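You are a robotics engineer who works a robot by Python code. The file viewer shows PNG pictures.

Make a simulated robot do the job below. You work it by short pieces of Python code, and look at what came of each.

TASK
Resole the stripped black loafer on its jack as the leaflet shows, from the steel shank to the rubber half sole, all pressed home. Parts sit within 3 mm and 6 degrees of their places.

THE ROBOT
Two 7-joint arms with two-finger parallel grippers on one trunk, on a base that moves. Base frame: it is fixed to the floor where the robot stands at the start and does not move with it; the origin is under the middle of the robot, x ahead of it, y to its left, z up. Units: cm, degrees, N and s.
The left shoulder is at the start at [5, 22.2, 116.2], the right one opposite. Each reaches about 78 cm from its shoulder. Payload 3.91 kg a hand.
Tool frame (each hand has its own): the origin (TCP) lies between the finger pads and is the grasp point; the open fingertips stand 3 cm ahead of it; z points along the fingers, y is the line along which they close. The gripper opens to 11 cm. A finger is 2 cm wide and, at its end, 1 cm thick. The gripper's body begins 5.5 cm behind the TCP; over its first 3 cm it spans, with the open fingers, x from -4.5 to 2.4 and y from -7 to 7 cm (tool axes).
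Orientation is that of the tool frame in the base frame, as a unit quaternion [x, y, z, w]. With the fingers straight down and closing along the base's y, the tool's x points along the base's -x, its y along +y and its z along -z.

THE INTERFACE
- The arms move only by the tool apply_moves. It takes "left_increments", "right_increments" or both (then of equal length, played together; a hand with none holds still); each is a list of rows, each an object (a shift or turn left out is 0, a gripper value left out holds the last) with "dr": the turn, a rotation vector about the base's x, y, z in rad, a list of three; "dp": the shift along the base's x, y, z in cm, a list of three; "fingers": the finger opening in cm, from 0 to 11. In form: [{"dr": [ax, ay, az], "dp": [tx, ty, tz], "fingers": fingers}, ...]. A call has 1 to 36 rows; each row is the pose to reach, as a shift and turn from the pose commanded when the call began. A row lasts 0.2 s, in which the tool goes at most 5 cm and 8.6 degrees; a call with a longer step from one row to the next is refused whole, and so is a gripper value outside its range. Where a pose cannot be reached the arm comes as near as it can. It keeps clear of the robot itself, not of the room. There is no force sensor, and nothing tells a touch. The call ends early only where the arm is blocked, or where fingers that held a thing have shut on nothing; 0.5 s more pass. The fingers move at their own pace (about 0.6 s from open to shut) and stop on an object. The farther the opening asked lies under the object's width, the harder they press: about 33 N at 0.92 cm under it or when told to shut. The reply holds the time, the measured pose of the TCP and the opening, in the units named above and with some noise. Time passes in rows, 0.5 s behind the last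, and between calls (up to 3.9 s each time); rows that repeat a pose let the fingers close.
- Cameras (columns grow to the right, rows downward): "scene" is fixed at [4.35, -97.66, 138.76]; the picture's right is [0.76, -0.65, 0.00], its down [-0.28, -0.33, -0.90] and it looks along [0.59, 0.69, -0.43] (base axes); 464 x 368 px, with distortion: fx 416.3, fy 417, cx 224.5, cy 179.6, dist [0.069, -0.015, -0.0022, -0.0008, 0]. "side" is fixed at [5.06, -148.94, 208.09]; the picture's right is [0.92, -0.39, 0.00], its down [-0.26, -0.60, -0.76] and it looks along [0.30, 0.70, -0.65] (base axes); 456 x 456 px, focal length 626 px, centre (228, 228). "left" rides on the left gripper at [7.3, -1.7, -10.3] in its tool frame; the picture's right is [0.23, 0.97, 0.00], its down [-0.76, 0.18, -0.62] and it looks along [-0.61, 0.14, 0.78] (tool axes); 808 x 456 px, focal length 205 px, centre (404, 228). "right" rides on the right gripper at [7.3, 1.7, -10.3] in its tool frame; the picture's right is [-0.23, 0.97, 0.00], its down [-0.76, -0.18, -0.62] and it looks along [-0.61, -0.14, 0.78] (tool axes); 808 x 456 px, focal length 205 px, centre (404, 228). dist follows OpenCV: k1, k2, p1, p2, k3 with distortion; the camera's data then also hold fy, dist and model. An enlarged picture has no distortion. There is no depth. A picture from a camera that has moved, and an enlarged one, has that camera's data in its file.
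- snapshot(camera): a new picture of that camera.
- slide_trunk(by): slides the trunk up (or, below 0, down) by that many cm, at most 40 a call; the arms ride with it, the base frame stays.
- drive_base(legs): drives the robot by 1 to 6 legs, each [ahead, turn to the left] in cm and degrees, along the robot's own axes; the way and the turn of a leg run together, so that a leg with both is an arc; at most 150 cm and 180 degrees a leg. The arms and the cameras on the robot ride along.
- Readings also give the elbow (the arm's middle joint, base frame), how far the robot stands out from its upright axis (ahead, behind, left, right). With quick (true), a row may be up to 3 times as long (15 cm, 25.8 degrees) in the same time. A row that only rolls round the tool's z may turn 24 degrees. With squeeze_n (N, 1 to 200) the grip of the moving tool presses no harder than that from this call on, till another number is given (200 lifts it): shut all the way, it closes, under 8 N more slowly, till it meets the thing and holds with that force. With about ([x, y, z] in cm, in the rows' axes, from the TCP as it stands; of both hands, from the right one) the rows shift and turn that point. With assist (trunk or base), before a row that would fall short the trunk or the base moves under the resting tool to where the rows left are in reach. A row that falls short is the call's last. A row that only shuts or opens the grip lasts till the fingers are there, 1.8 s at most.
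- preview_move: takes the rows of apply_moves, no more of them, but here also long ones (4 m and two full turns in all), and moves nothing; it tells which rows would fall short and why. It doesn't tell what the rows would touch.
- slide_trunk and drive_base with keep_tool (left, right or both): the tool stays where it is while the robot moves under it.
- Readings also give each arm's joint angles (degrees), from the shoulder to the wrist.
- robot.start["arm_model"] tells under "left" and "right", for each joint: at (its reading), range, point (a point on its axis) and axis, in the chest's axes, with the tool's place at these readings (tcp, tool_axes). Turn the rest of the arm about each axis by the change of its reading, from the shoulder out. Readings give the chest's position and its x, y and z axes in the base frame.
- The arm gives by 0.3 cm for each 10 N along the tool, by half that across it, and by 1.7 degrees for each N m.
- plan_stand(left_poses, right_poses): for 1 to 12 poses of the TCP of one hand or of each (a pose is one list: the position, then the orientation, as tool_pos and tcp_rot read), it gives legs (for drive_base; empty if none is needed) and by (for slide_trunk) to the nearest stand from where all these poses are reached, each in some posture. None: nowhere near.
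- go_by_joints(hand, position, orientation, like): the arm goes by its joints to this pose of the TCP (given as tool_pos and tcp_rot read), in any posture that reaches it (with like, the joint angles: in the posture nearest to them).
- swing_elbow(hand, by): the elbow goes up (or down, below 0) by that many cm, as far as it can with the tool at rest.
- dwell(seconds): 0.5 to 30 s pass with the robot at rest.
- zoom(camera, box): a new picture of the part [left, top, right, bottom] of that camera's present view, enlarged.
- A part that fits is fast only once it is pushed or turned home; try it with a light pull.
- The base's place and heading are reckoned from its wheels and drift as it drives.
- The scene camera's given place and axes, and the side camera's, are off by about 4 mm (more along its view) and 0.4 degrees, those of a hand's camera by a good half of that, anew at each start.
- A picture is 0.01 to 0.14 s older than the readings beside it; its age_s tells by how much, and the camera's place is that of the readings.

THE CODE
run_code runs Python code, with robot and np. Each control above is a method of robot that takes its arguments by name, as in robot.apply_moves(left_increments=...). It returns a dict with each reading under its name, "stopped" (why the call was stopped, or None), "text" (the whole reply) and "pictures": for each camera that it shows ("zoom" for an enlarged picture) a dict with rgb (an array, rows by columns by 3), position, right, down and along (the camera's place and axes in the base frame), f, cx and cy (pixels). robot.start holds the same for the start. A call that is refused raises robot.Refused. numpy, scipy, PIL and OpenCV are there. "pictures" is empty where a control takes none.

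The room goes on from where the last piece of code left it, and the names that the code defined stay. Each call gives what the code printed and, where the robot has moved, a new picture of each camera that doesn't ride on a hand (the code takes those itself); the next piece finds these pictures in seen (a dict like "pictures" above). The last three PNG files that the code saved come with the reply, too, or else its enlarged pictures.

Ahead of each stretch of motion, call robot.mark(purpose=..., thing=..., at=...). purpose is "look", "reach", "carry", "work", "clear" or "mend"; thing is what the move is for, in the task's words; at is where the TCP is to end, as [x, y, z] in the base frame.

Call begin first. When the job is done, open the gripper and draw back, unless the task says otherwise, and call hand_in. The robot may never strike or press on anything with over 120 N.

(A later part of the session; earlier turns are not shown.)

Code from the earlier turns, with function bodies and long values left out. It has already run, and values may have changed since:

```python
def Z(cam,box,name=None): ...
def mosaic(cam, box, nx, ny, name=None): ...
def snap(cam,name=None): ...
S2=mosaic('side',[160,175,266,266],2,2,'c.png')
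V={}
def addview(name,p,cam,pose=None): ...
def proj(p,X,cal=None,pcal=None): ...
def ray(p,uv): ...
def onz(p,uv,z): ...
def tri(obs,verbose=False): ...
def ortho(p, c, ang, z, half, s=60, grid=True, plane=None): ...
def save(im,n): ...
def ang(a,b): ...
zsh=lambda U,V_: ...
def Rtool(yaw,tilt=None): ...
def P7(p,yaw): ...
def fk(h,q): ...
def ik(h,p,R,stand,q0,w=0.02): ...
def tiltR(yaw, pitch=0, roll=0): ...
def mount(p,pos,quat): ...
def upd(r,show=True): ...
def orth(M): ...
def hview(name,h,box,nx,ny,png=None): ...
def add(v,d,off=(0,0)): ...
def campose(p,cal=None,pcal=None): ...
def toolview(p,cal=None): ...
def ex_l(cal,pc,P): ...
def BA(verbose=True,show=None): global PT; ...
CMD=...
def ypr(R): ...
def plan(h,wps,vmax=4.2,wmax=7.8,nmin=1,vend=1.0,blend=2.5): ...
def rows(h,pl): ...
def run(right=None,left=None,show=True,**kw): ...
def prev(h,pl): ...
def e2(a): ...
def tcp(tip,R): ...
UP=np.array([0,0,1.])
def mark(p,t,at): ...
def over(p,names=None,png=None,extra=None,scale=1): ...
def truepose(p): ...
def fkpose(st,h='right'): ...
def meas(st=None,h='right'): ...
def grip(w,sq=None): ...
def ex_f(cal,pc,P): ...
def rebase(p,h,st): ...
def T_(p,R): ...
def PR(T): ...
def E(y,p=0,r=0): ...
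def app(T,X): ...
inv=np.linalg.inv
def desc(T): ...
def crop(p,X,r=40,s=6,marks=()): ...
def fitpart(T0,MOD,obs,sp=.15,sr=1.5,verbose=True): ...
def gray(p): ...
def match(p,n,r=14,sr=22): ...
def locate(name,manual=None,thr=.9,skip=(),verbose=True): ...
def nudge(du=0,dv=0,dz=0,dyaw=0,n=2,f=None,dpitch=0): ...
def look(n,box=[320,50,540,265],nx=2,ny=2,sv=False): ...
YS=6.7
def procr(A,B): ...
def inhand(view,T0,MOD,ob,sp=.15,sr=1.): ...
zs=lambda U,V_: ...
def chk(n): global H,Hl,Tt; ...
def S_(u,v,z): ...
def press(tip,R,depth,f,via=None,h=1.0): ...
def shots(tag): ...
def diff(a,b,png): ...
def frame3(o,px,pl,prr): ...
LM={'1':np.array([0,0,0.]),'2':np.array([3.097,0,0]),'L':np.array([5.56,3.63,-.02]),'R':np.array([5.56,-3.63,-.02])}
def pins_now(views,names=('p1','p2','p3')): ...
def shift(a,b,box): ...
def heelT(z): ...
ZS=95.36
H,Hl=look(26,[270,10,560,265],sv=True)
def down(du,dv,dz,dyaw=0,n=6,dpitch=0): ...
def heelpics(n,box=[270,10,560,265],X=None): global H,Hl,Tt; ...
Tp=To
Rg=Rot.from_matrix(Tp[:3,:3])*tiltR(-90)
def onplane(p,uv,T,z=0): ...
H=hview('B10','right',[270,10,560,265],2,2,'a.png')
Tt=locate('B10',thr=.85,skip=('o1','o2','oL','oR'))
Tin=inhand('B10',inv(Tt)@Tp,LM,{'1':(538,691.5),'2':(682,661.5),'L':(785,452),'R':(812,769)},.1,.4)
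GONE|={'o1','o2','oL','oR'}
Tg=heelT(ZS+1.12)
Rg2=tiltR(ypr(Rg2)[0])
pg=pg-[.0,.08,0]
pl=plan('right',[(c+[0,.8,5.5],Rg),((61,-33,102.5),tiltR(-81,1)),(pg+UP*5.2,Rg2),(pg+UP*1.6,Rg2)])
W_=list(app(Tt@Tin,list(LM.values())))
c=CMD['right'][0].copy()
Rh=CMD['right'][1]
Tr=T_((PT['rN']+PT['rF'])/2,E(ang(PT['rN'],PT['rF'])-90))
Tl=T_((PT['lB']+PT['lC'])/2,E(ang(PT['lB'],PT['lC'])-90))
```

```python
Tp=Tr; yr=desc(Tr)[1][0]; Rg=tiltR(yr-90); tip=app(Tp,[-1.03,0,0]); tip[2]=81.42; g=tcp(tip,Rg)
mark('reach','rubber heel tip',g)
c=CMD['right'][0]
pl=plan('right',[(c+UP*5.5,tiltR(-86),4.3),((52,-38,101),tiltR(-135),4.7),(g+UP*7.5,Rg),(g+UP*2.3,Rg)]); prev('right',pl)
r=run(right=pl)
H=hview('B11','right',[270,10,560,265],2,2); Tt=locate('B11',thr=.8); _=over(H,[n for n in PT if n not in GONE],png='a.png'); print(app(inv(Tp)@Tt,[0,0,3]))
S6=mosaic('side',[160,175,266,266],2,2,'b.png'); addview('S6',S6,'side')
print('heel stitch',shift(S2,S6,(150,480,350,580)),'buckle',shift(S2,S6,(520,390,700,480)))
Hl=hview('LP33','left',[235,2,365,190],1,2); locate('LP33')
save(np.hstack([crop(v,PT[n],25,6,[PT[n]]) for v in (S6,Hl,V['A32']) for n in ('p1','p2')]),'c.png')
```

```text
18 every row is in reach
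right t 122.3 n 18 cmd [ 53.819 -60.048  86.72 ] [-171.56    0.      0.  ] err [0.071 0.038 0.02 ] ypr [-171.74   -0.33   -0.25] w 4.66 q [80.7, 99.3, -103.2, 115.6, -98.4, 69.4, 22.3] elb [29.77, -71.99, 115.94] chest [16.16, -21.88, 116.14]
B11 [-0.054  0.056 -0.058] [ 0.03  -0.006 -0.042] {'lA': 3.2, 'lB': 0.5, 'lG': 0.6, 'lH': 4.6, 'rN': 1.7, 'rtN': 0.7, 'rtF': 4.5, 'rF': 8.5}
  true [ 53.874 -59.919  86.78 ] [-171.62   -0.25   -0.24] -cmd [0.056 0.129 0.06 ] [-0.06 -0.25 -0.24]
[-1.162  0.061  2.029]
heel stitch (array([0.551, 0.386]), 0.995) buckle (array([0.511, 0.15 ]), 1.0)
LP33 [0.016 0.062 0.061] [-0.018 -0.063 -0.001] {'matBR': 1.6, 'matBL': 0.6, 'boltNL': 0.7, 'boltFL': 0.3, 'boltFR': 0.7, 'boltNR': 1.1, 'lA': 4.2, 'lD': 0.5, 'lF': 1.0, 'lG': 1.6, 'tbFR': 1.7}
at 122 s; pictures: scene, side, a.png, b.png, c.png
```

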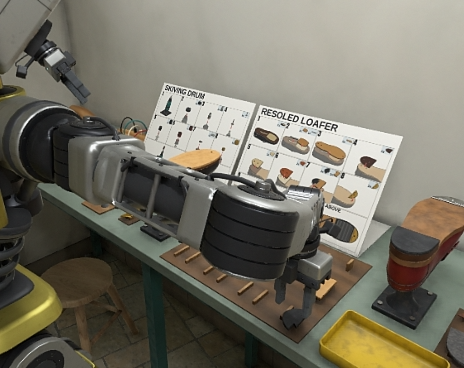

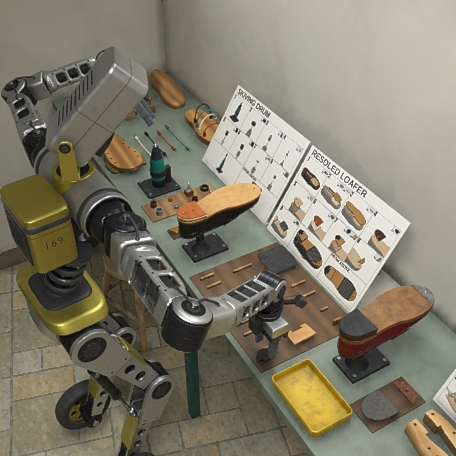

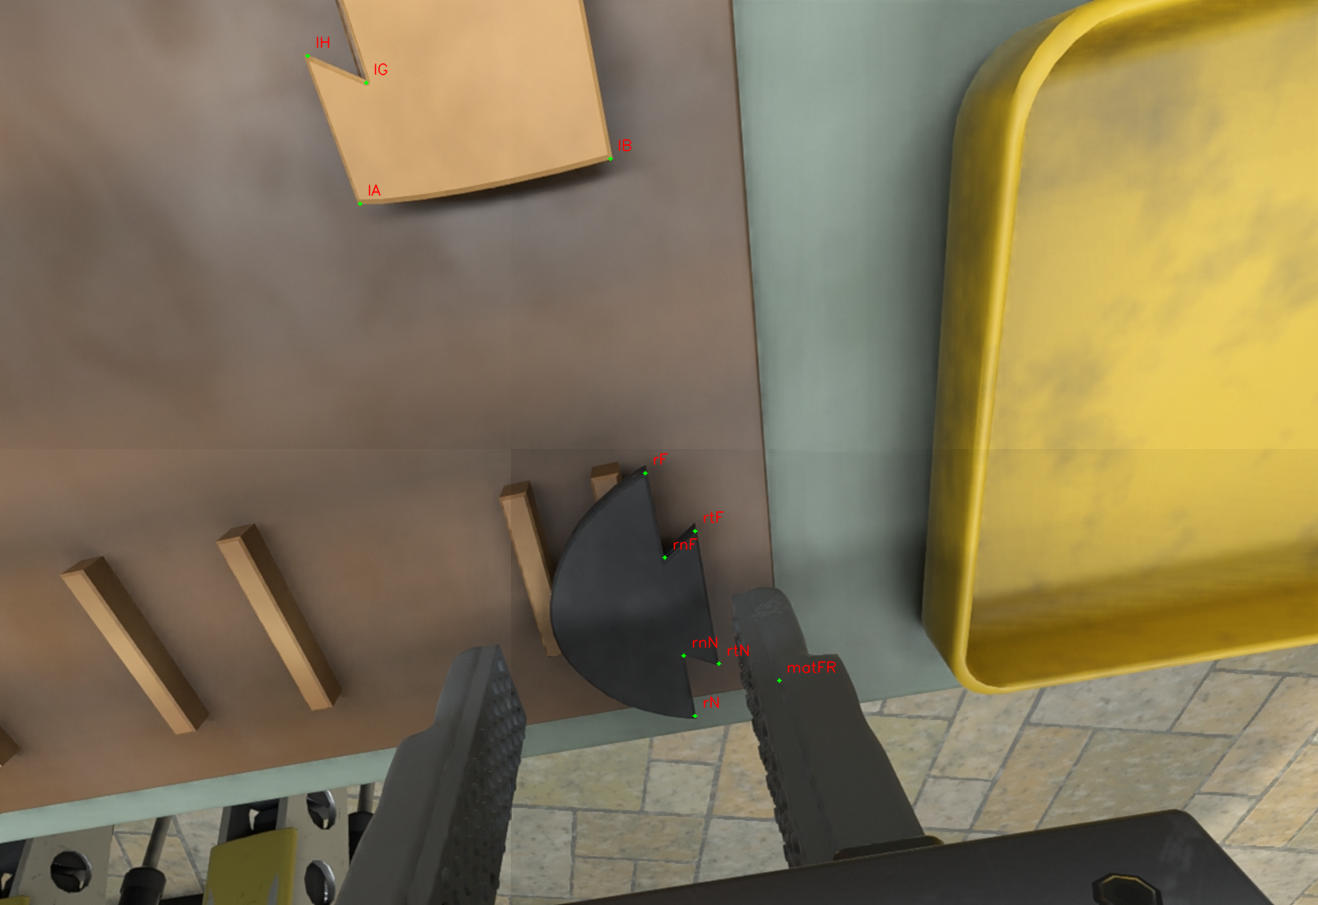

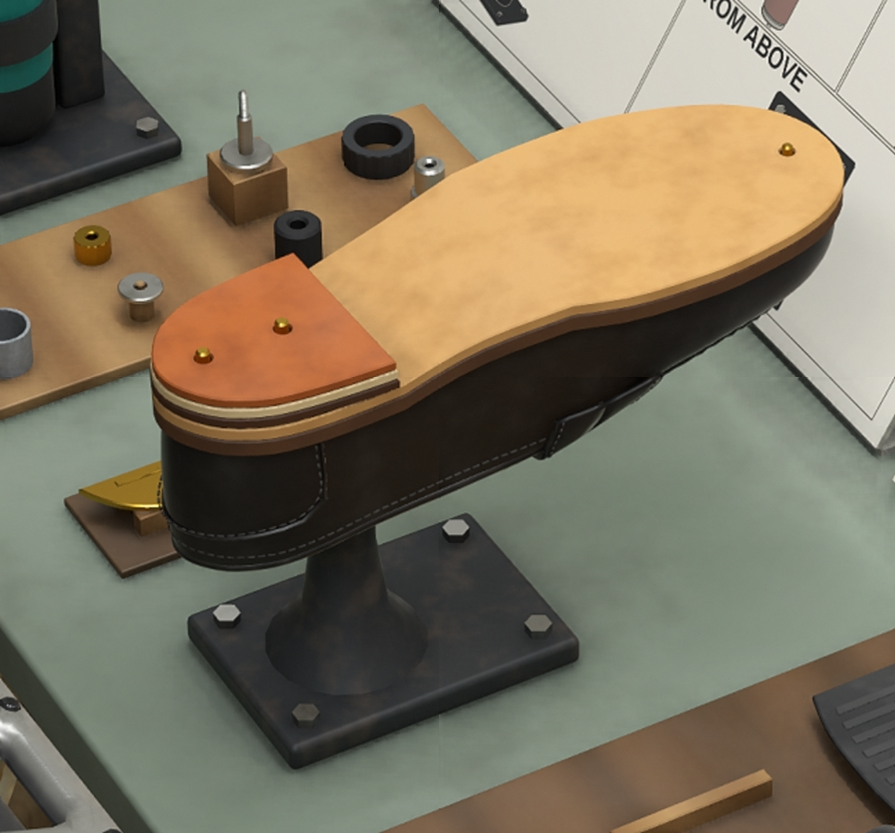

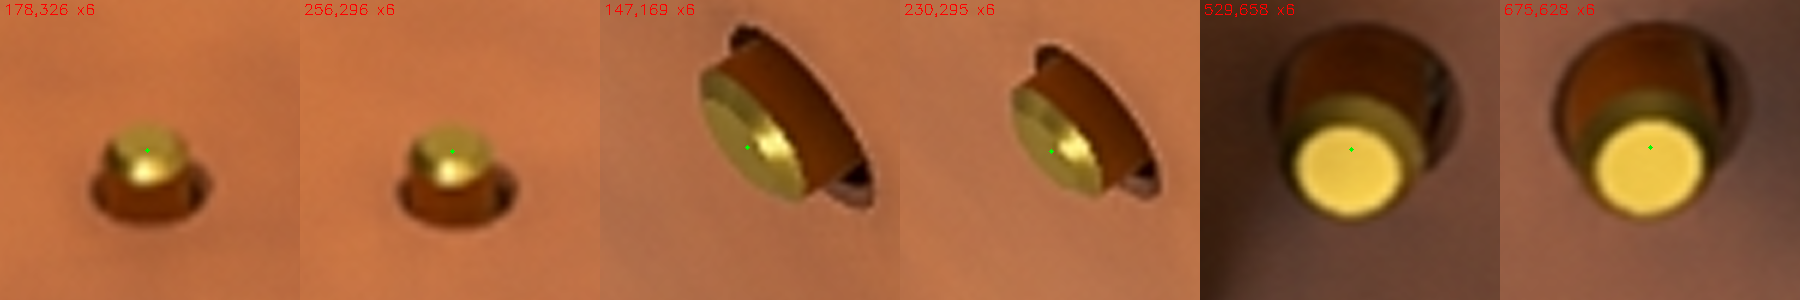

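```python
pa=tri({'A32':(529+148/6,658+171/6),'LP33':(147+140/6,169+143/6),'S6':(178+147/6,326+145/6)},True); pb_=tri({'A32':(675+149/6,628+167/6),'LP33':(230+147/6,295+149/6),'S6':(256+151/6,296+146/6)},True)
print(pa,pa-PT['p1'],pb_,pb_-PT['p2'])
r=run(right=plan('right',[(g+[-.03,-.1,-.03],Rg)],nmin=4,vend=.6))
r=grip(0,25)
H=hview('B12','right',[270,10,560,265],2,2); Tt=locate('B12',thr=.8,skip=[n for n in PT if n[0]=='r']); print(app(inv(Tp)@Tt,[0,0,3]))
RM={'N':np.array([0,-3.095,0]),'F':np.array([0,3.095,0]),'tN':np.array([.81,-1.69,0]),'tF':np.array([.81,1.69,0]),'ap':np.array([-2.86,0,0]),'nN':np.array([0,-1.22,0]),'nF':np.array([0,1.22,0])}
def br(im,g=.55): return (255*(im/255.)**g).astype(np.uint8)
save(br(crop(H,app(Tp,[-.6,0,0]),190,3,list(app(Tp,list(RM.values()))))),'a.png')
_=Z('scene',[262,280,327,340],'b.png')
```

```text
res [ 0.1 -0.9 -1.1  0.6  0.1  0.7]
   res [-0.  -0.8 -1.1  0.6  0.3  0.6]
[ 48.595 -16.39   96.939] [-0.015 -0.039  0.04 ] [ 51.658 -15.914  96.938] [-0.011 -0.033  0.042]
right t 123.4 n 4 cmd [ 53.789 -60.148  84.39 ] [-171.56    0.      0.  ] err [-0.009  0.018 -0.04 ] ypr [-171.74   -0.33   -0.25] w 4.66 q [78.2, 97.4, -105.6, 113.6, -99.9, 64.7, 22.8] elb [30.88, -71.69, 116.25] chest [16.17, -21.88, 116.13]
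grip 124.2 None 3.62 err [-0.017  0.127 -0.017]
B12 [ 0.014  0.055 -0.187] [ 0.008 -0.02   0.016] {'lA': 0.5, 'lB': 0.7, 'lG': 4.8, 'lH': 2.4}
  true [ 53.846 -60.038  84.552] [-171.71   -0.3    -0.24] -cmd [0.058 0.11  0.162] [-0.15 -0.3  -0.24]
[-1.049  0.014 -0.199]
at 124 s; pictures: scene, side, a.png, b.png
```

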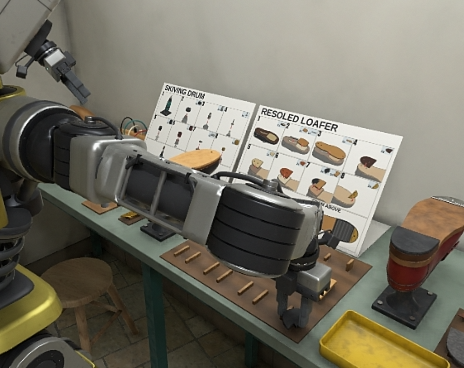

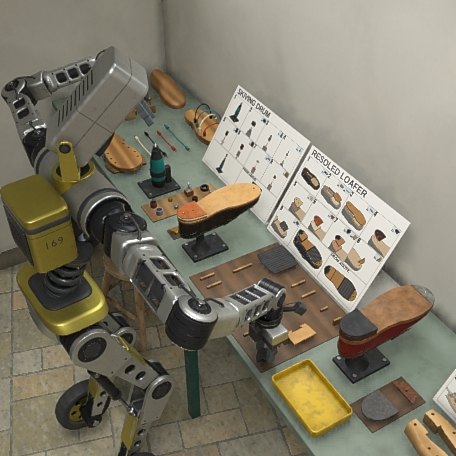

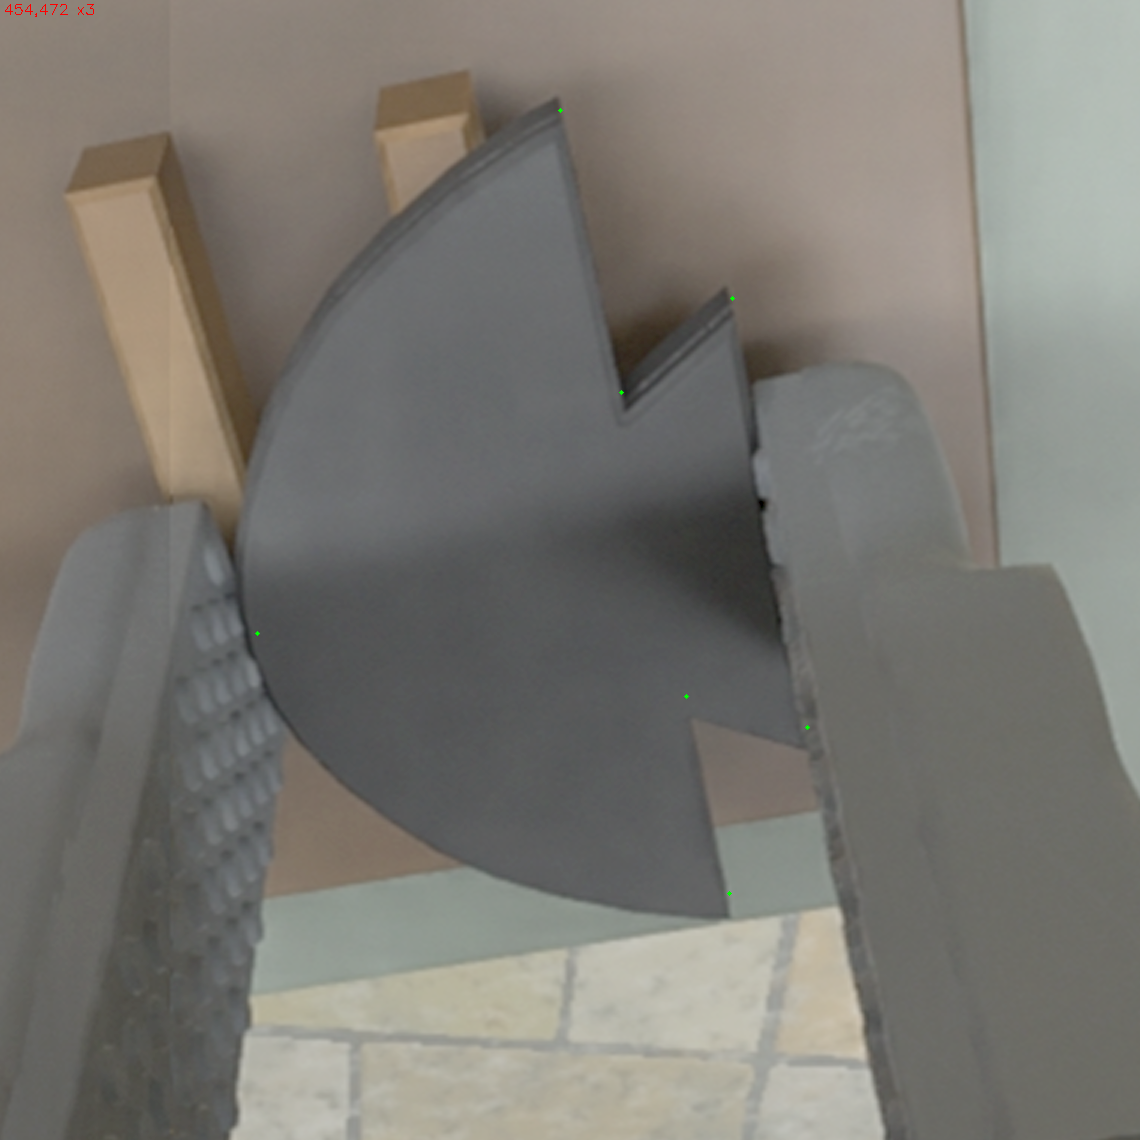

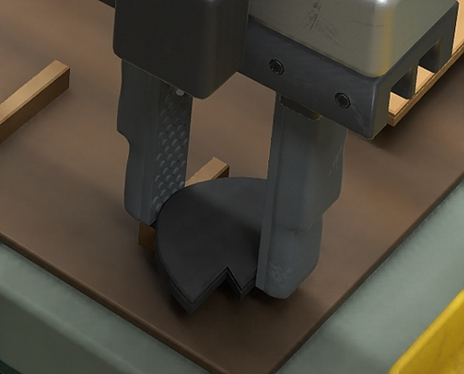

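```python
Tin=inhand('B12',inv(T_(*meas()))@Tp,RM,{'F':(642,514.7),'tF':(699.3,578),'nF':(663,608),'nN':(684.7,712),'N':(697.7,778)},.08,.4); print(desc(Tin)); GONE|={n for n in PT if n[0]=='r'}
DS=np.array([-.012,-.04,0]); ZO=96.58
Tg=heelT(ZO+.48)@T_([1.21,0,0],E(0)); pg,Rg2=PR(Tg@inv(Tin)); print(ypr(Rg2)); Rg2=tiltR(ypr(Rg2)[0]); print(pg)
mark('carry','rubber heel tip',pg)
c=CMD['right'][0]
r=run(right=plan('right',[(c+[0,0,5.5],Rg),((51.5,-35,102.5),tiltR(-122)),(pg+UP*5,Rg2),(pg+UP*1.2,Rg2)]))
heelpics(34); print(list(H['ob']))
def partpics(M,X=None,T=None):
    W_=list(app(Tt@Tin if T is None else T,list(M.values()))); X=np.mean(W_,0) if X is None else X
    save(br(np.hstack([crop(H,X,240,2,W_),crop(Hl,X,160,3,W_)]),.7),'b.png')
partpics(RM)
```

```text
fit d [-0.02 -0.09  0.07 -0.16 -0.   -0.09] sd [0.01 0.03 0.06 0.37 0.4  0.21] res [ 0.1 -0.2  0.6 -0.2 -0.7  1.2 -0.6 -0.5  0.6 -0.4]
(array([-0.034,  1.055,  2.55 ]), array([  89.95,    0.25, -179.88]))
[-81.304  -0.116  -0.245]
[ 48.757 -16.327  99.614]
right t 128.0 n 17 cmd [ 48.757 -16.327 100.814] [-81.3   0.    0. ] err [-0.107 -0.043  0.086] ypr [-81.24  -0.06  -0.25] w 3.62 q [94.7, 20.5, -87.2, 115.5, -83.9, 92.1, 9.5] elb [56.04, -44.13, 118.73] chest [16.17, -21.88, 116.16]
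  true [ 48.656 -16.411 100.934] [-81.19  -0.1   -0.16] -cmd [-0.101 -0.084  0.119] [ 0.12 -0.1  -0.16]
(array([-0.109, -0.065,  1.321]), array([ 0.12, -0.09,  0.01]))
['boltNL', 'boltFL', 'h4', 'tbNR', 'tbFR']
at 128 s; pictures: scene, side, a.png, b.png
```

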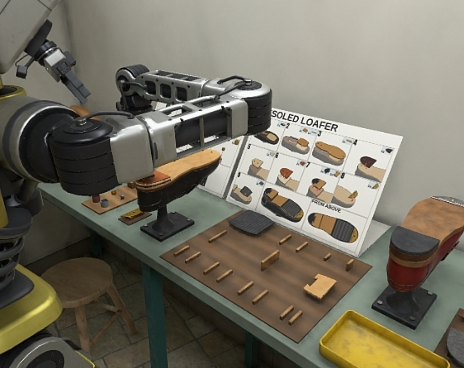

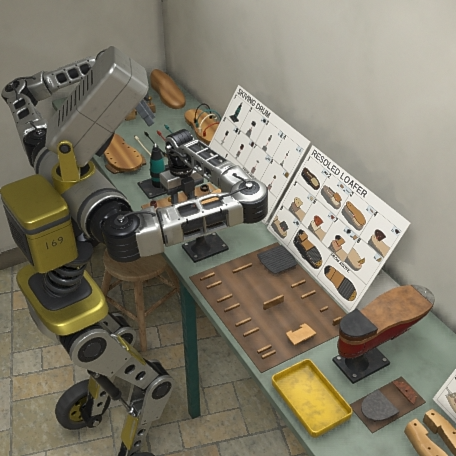

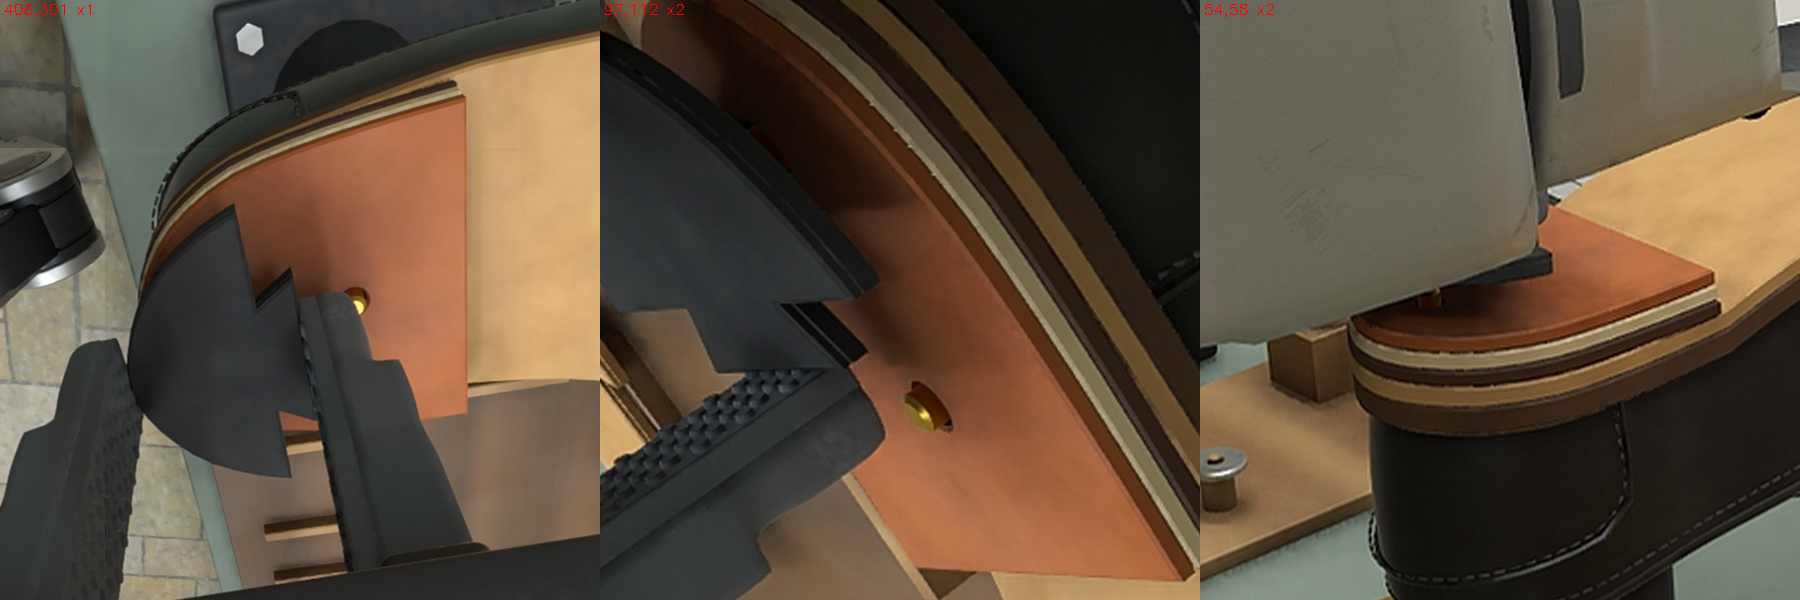

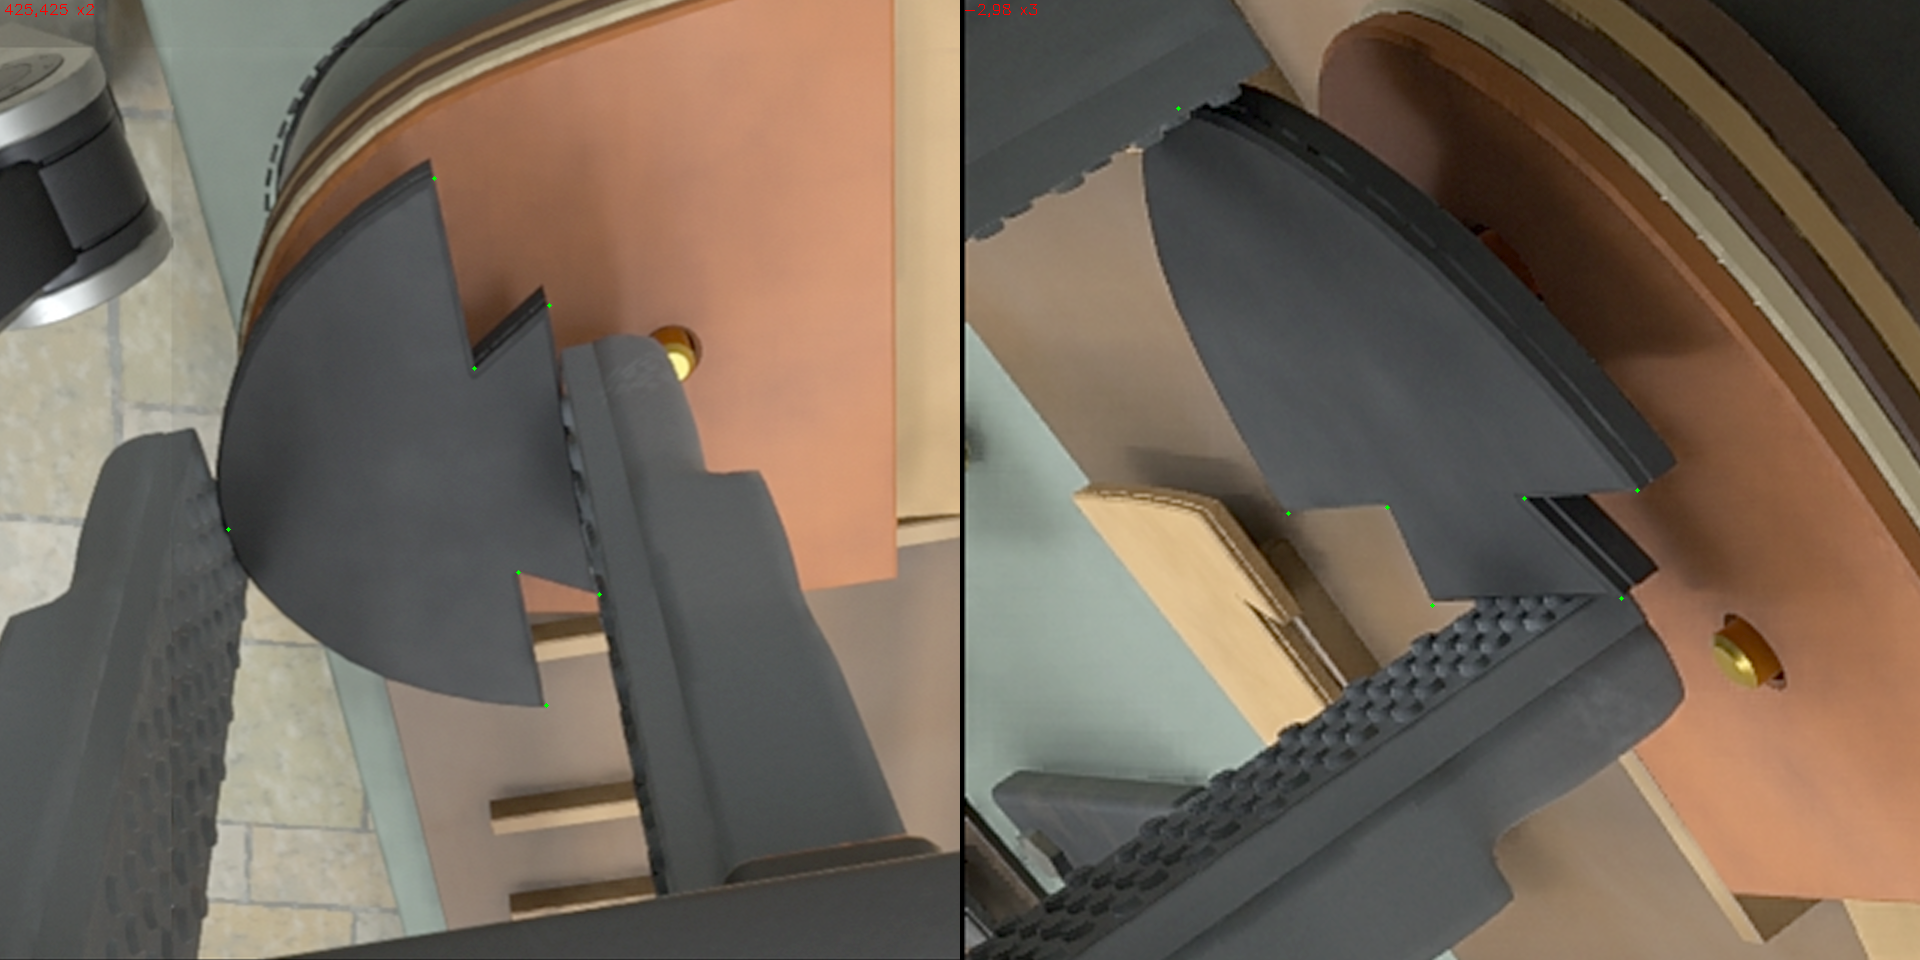

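```python
def about(X,R): return T_(X,E(0))@T_([0,0,0],R)@T_(-np.array(X),E(0))
Tg2=Tg@about([-1.21,0,-.48],E(0,-4))
def goto_part(Tdes,gain=.6,n=4):
    # command = nominal tool pose less a share of the present tracking error
    p,R=PR(Tdes@inv(Tin)); e=Tt[:3,3]-CMD['right'][0]
    return run(right=plan('right',[(p-gain*e,R)],nmin=n,vend=.5))
r=goto_part(T_(UP*.55,E(0))@Tg2)
heelpics(35); print('hole',app(inv(Tg)@Tt@Tin,[-1.21,0,-.48])-[-1.21,0,-.48]); partpics(RM)
```

```text
right t 129.0 n 4 cmd [ 48.608 -16.308 100.097] [-81.31  -0.11   3.75] err [-0.018  0.048  0.123] ypr [-81.25  -0.35   3.47] w 3.62 q [95.4, 19.7, -89.5, 117.4, -87.8, 90.8, 11.9] elb [55.84, -44.11, 119.01] chest [16.26, -21.91, 116.51]
  true [ 48.654 -16.236 100.3  ] [-81.19  -0.38   3.52] -cmd [0.046 0.072 0.203] [ 0.12 -0.27 -0.24]
(array([0.077, 0.096, 0.76 ]), array([ 0.14, -3.76, -0.27]))
hole [0.111 0.091 0.681]
at 129 s; pictures: scene, side, a.png, b.png
```

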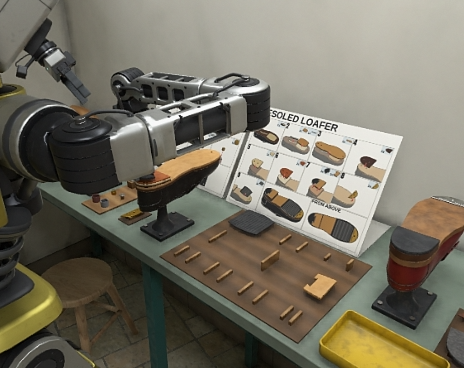

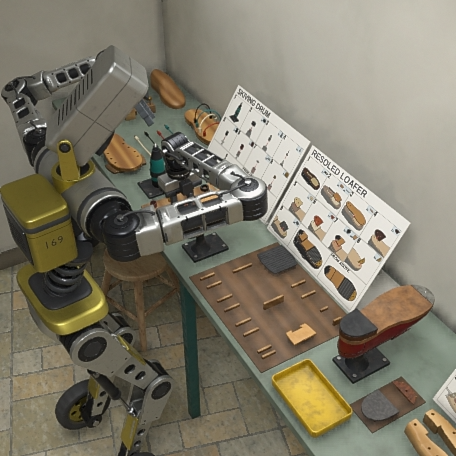

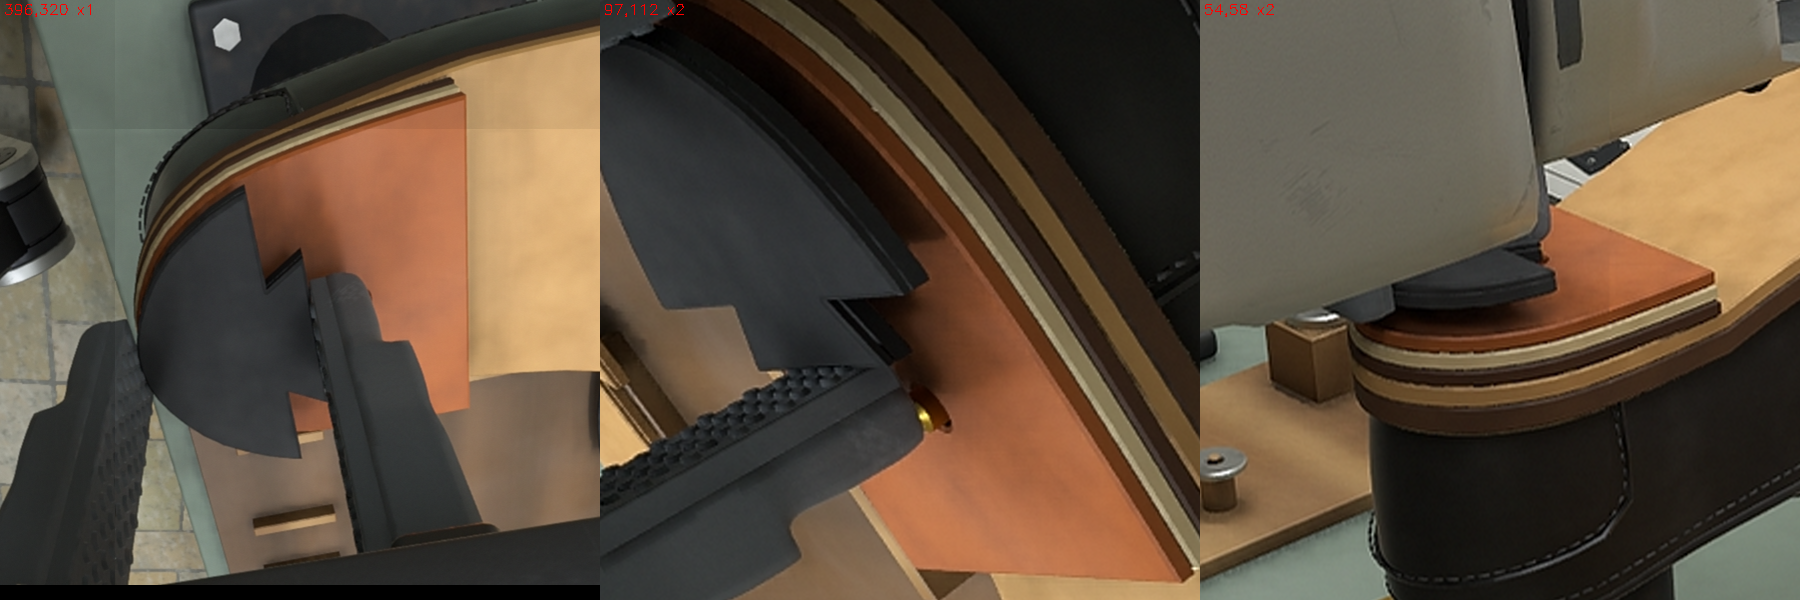

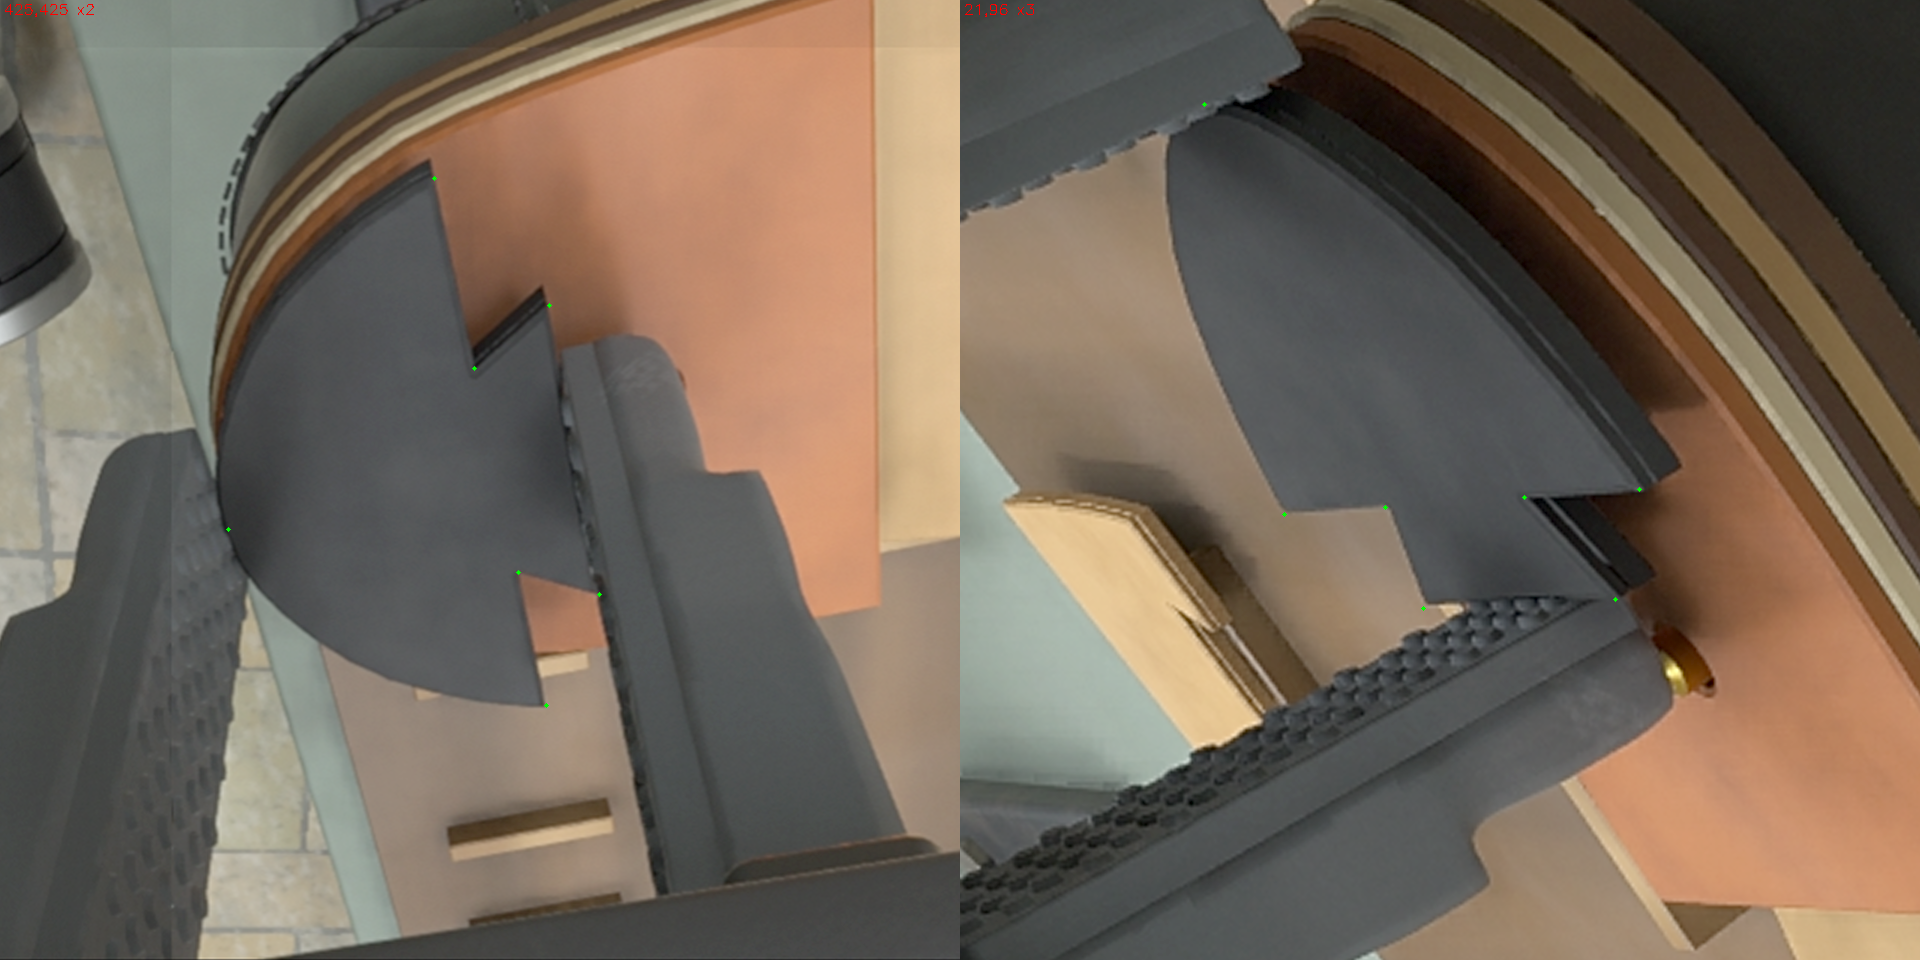

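```python
r=down(-.11,-.11,-.58,n=4)
heelpics(36); print('hole',app(inv(Tg)@Tt@Tin,[-1.21,0,-.48])-[-1.21,0,-.48]); partpics(RM)
```

```text
right t 130.0 n 4 cmd [ 48.511 -16.431  99.517] [-81.31  -0.11   3.75] err [-0.011  0.111  0.243] ypr [-81.33  -0.36   3.63] w 3.62 q [94.9, 19.9, -90.0, 117.9, -88.6, 90.4, 12.3] elb [55.55, -44.2, 118.71] chest [16.23, -21.92, 116.52]
  true [ 48.527 -16.365  99.786] [-81.27  -0.36   3.62] -cmd [0.015 0.066 0.269] [ 0.05 -0.25 -0.13]
(array([-0.063, -0.012,  0.248]), array([ 0.06, -3.87, -0.25]))
hole [-0.028 -0.016  0.168]
at 130 s; pictures: scene, side, a.png, b.png
```

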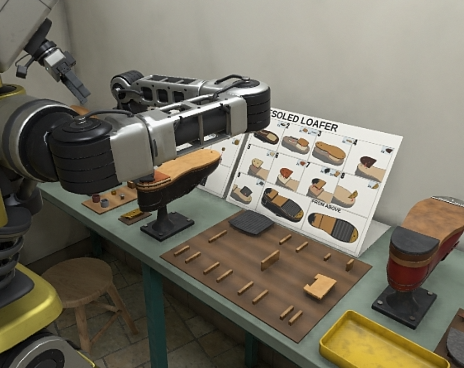

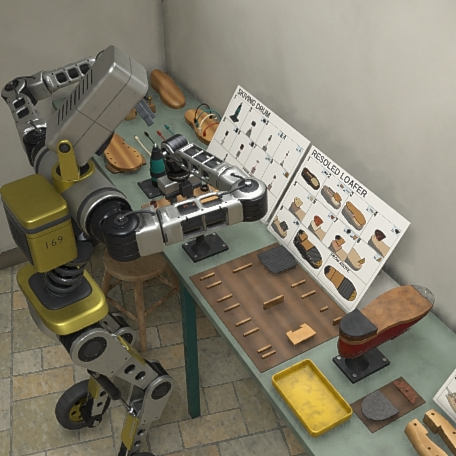

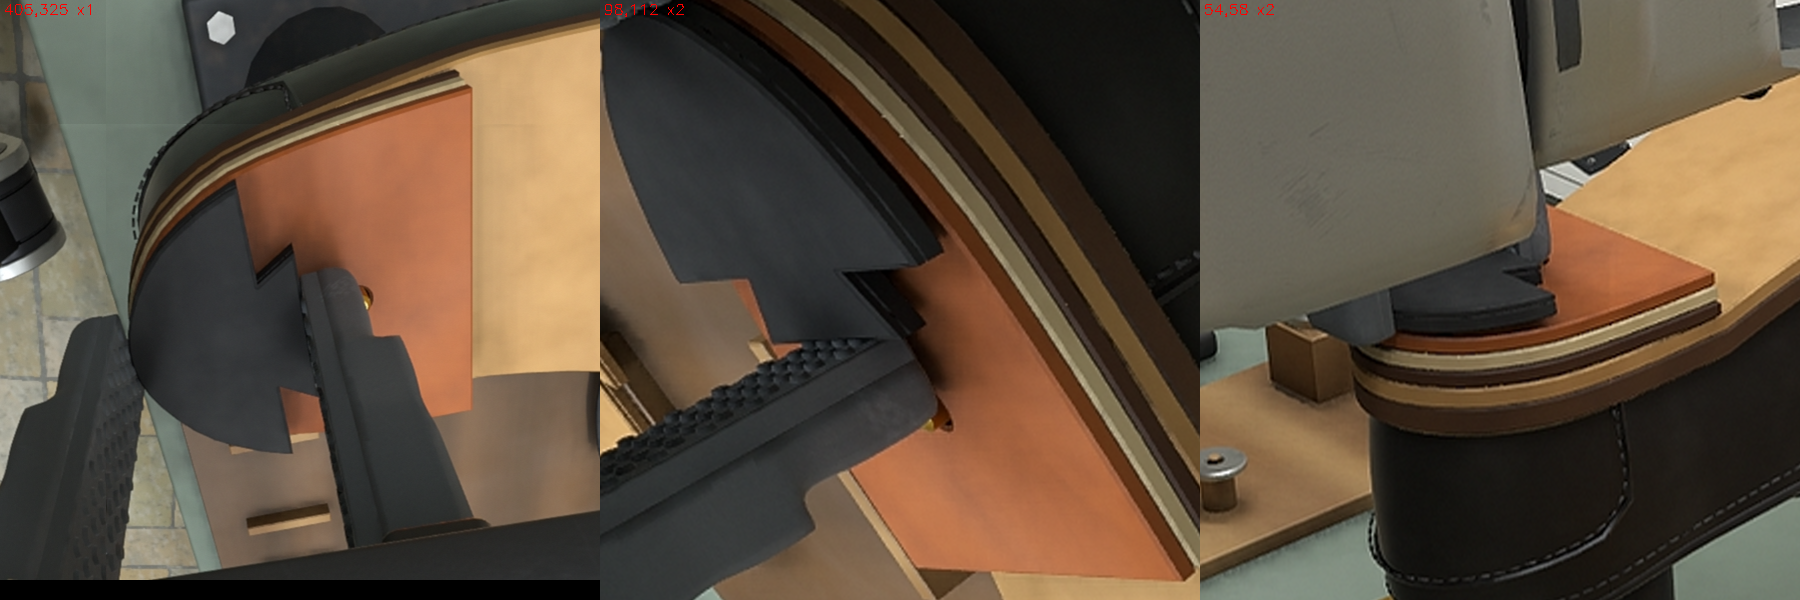

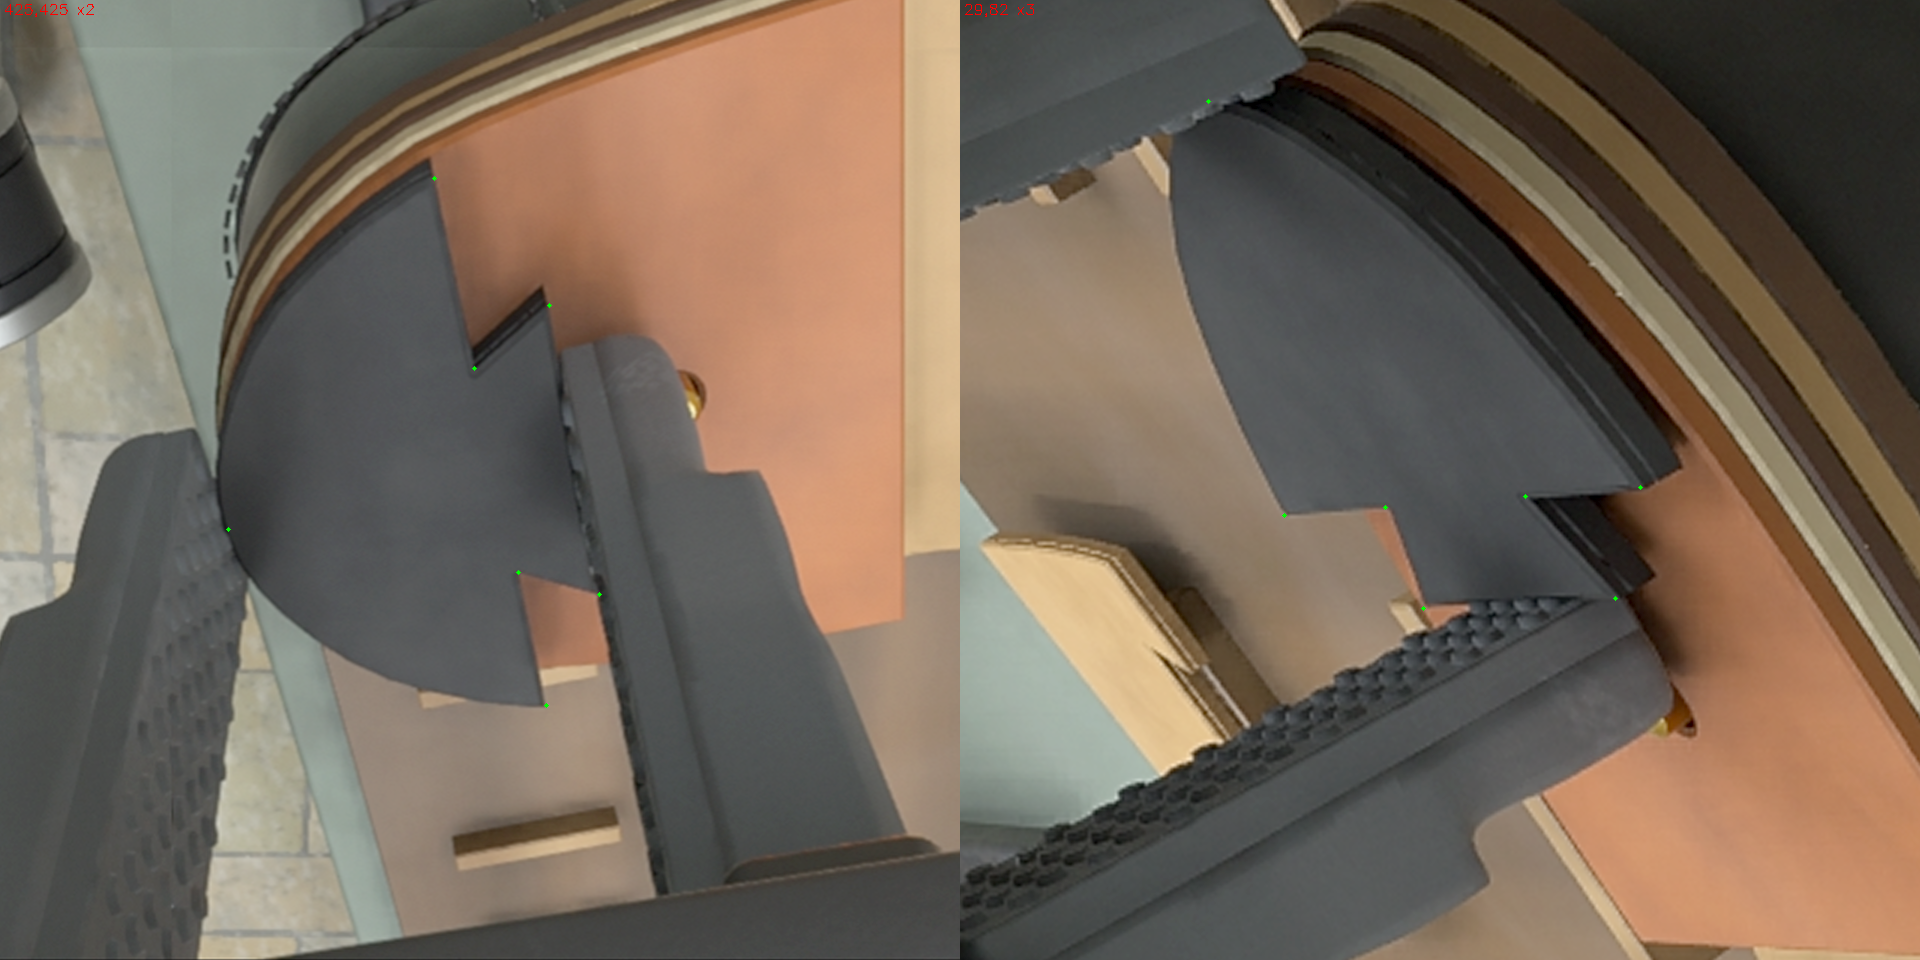

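```python
r=grip(4.15)
c=CMD['right'][0].copy(); Rh=tiltR(-81.3); pt=app(Tg,[-1.2,0,0]); pt[2]=100.12
mark('work','rubber heel tip',pt)
r=run(right=[(c+UP*.7,CMD['right'][1],4.15),(pt+UP*1.0,Rh,4.15),(pt+UP*1.0,Rh,0.),(pt+UP*.8,Rh,0.)])
heelpics(37); partpics(RM,T=Tg)
```

```text
grip 130.6 None 4.11 err [-0.025  0.108  0.268]
right t 133.1 n 4 cmd [ 48.608 -16.39  100.92 ] [-81.3   0.    0. ] err [ 0.072 -0.11   0.14 ] ypr [-81.24  -0.1    0.24] w 0.0 q [95.2, 20.6, -87.8, 115.7, -84.0, 91.6, 9.6] elb [55.83, -44.45, 119.19] chest [16.26, -21.91, 116.51]
  true [ 48.697 -16.434 101.085] [-81.22  -0.08   0.21] -cmd [ 0.089 -0.045  0.165] [ 0.08 -0.08  0.21]
(array([-0.055, -0.094,  1.479]), array([ 0.08, -0.46,  0.04]))
at 133 s; pictures: scene, side, a.png, b.png
```

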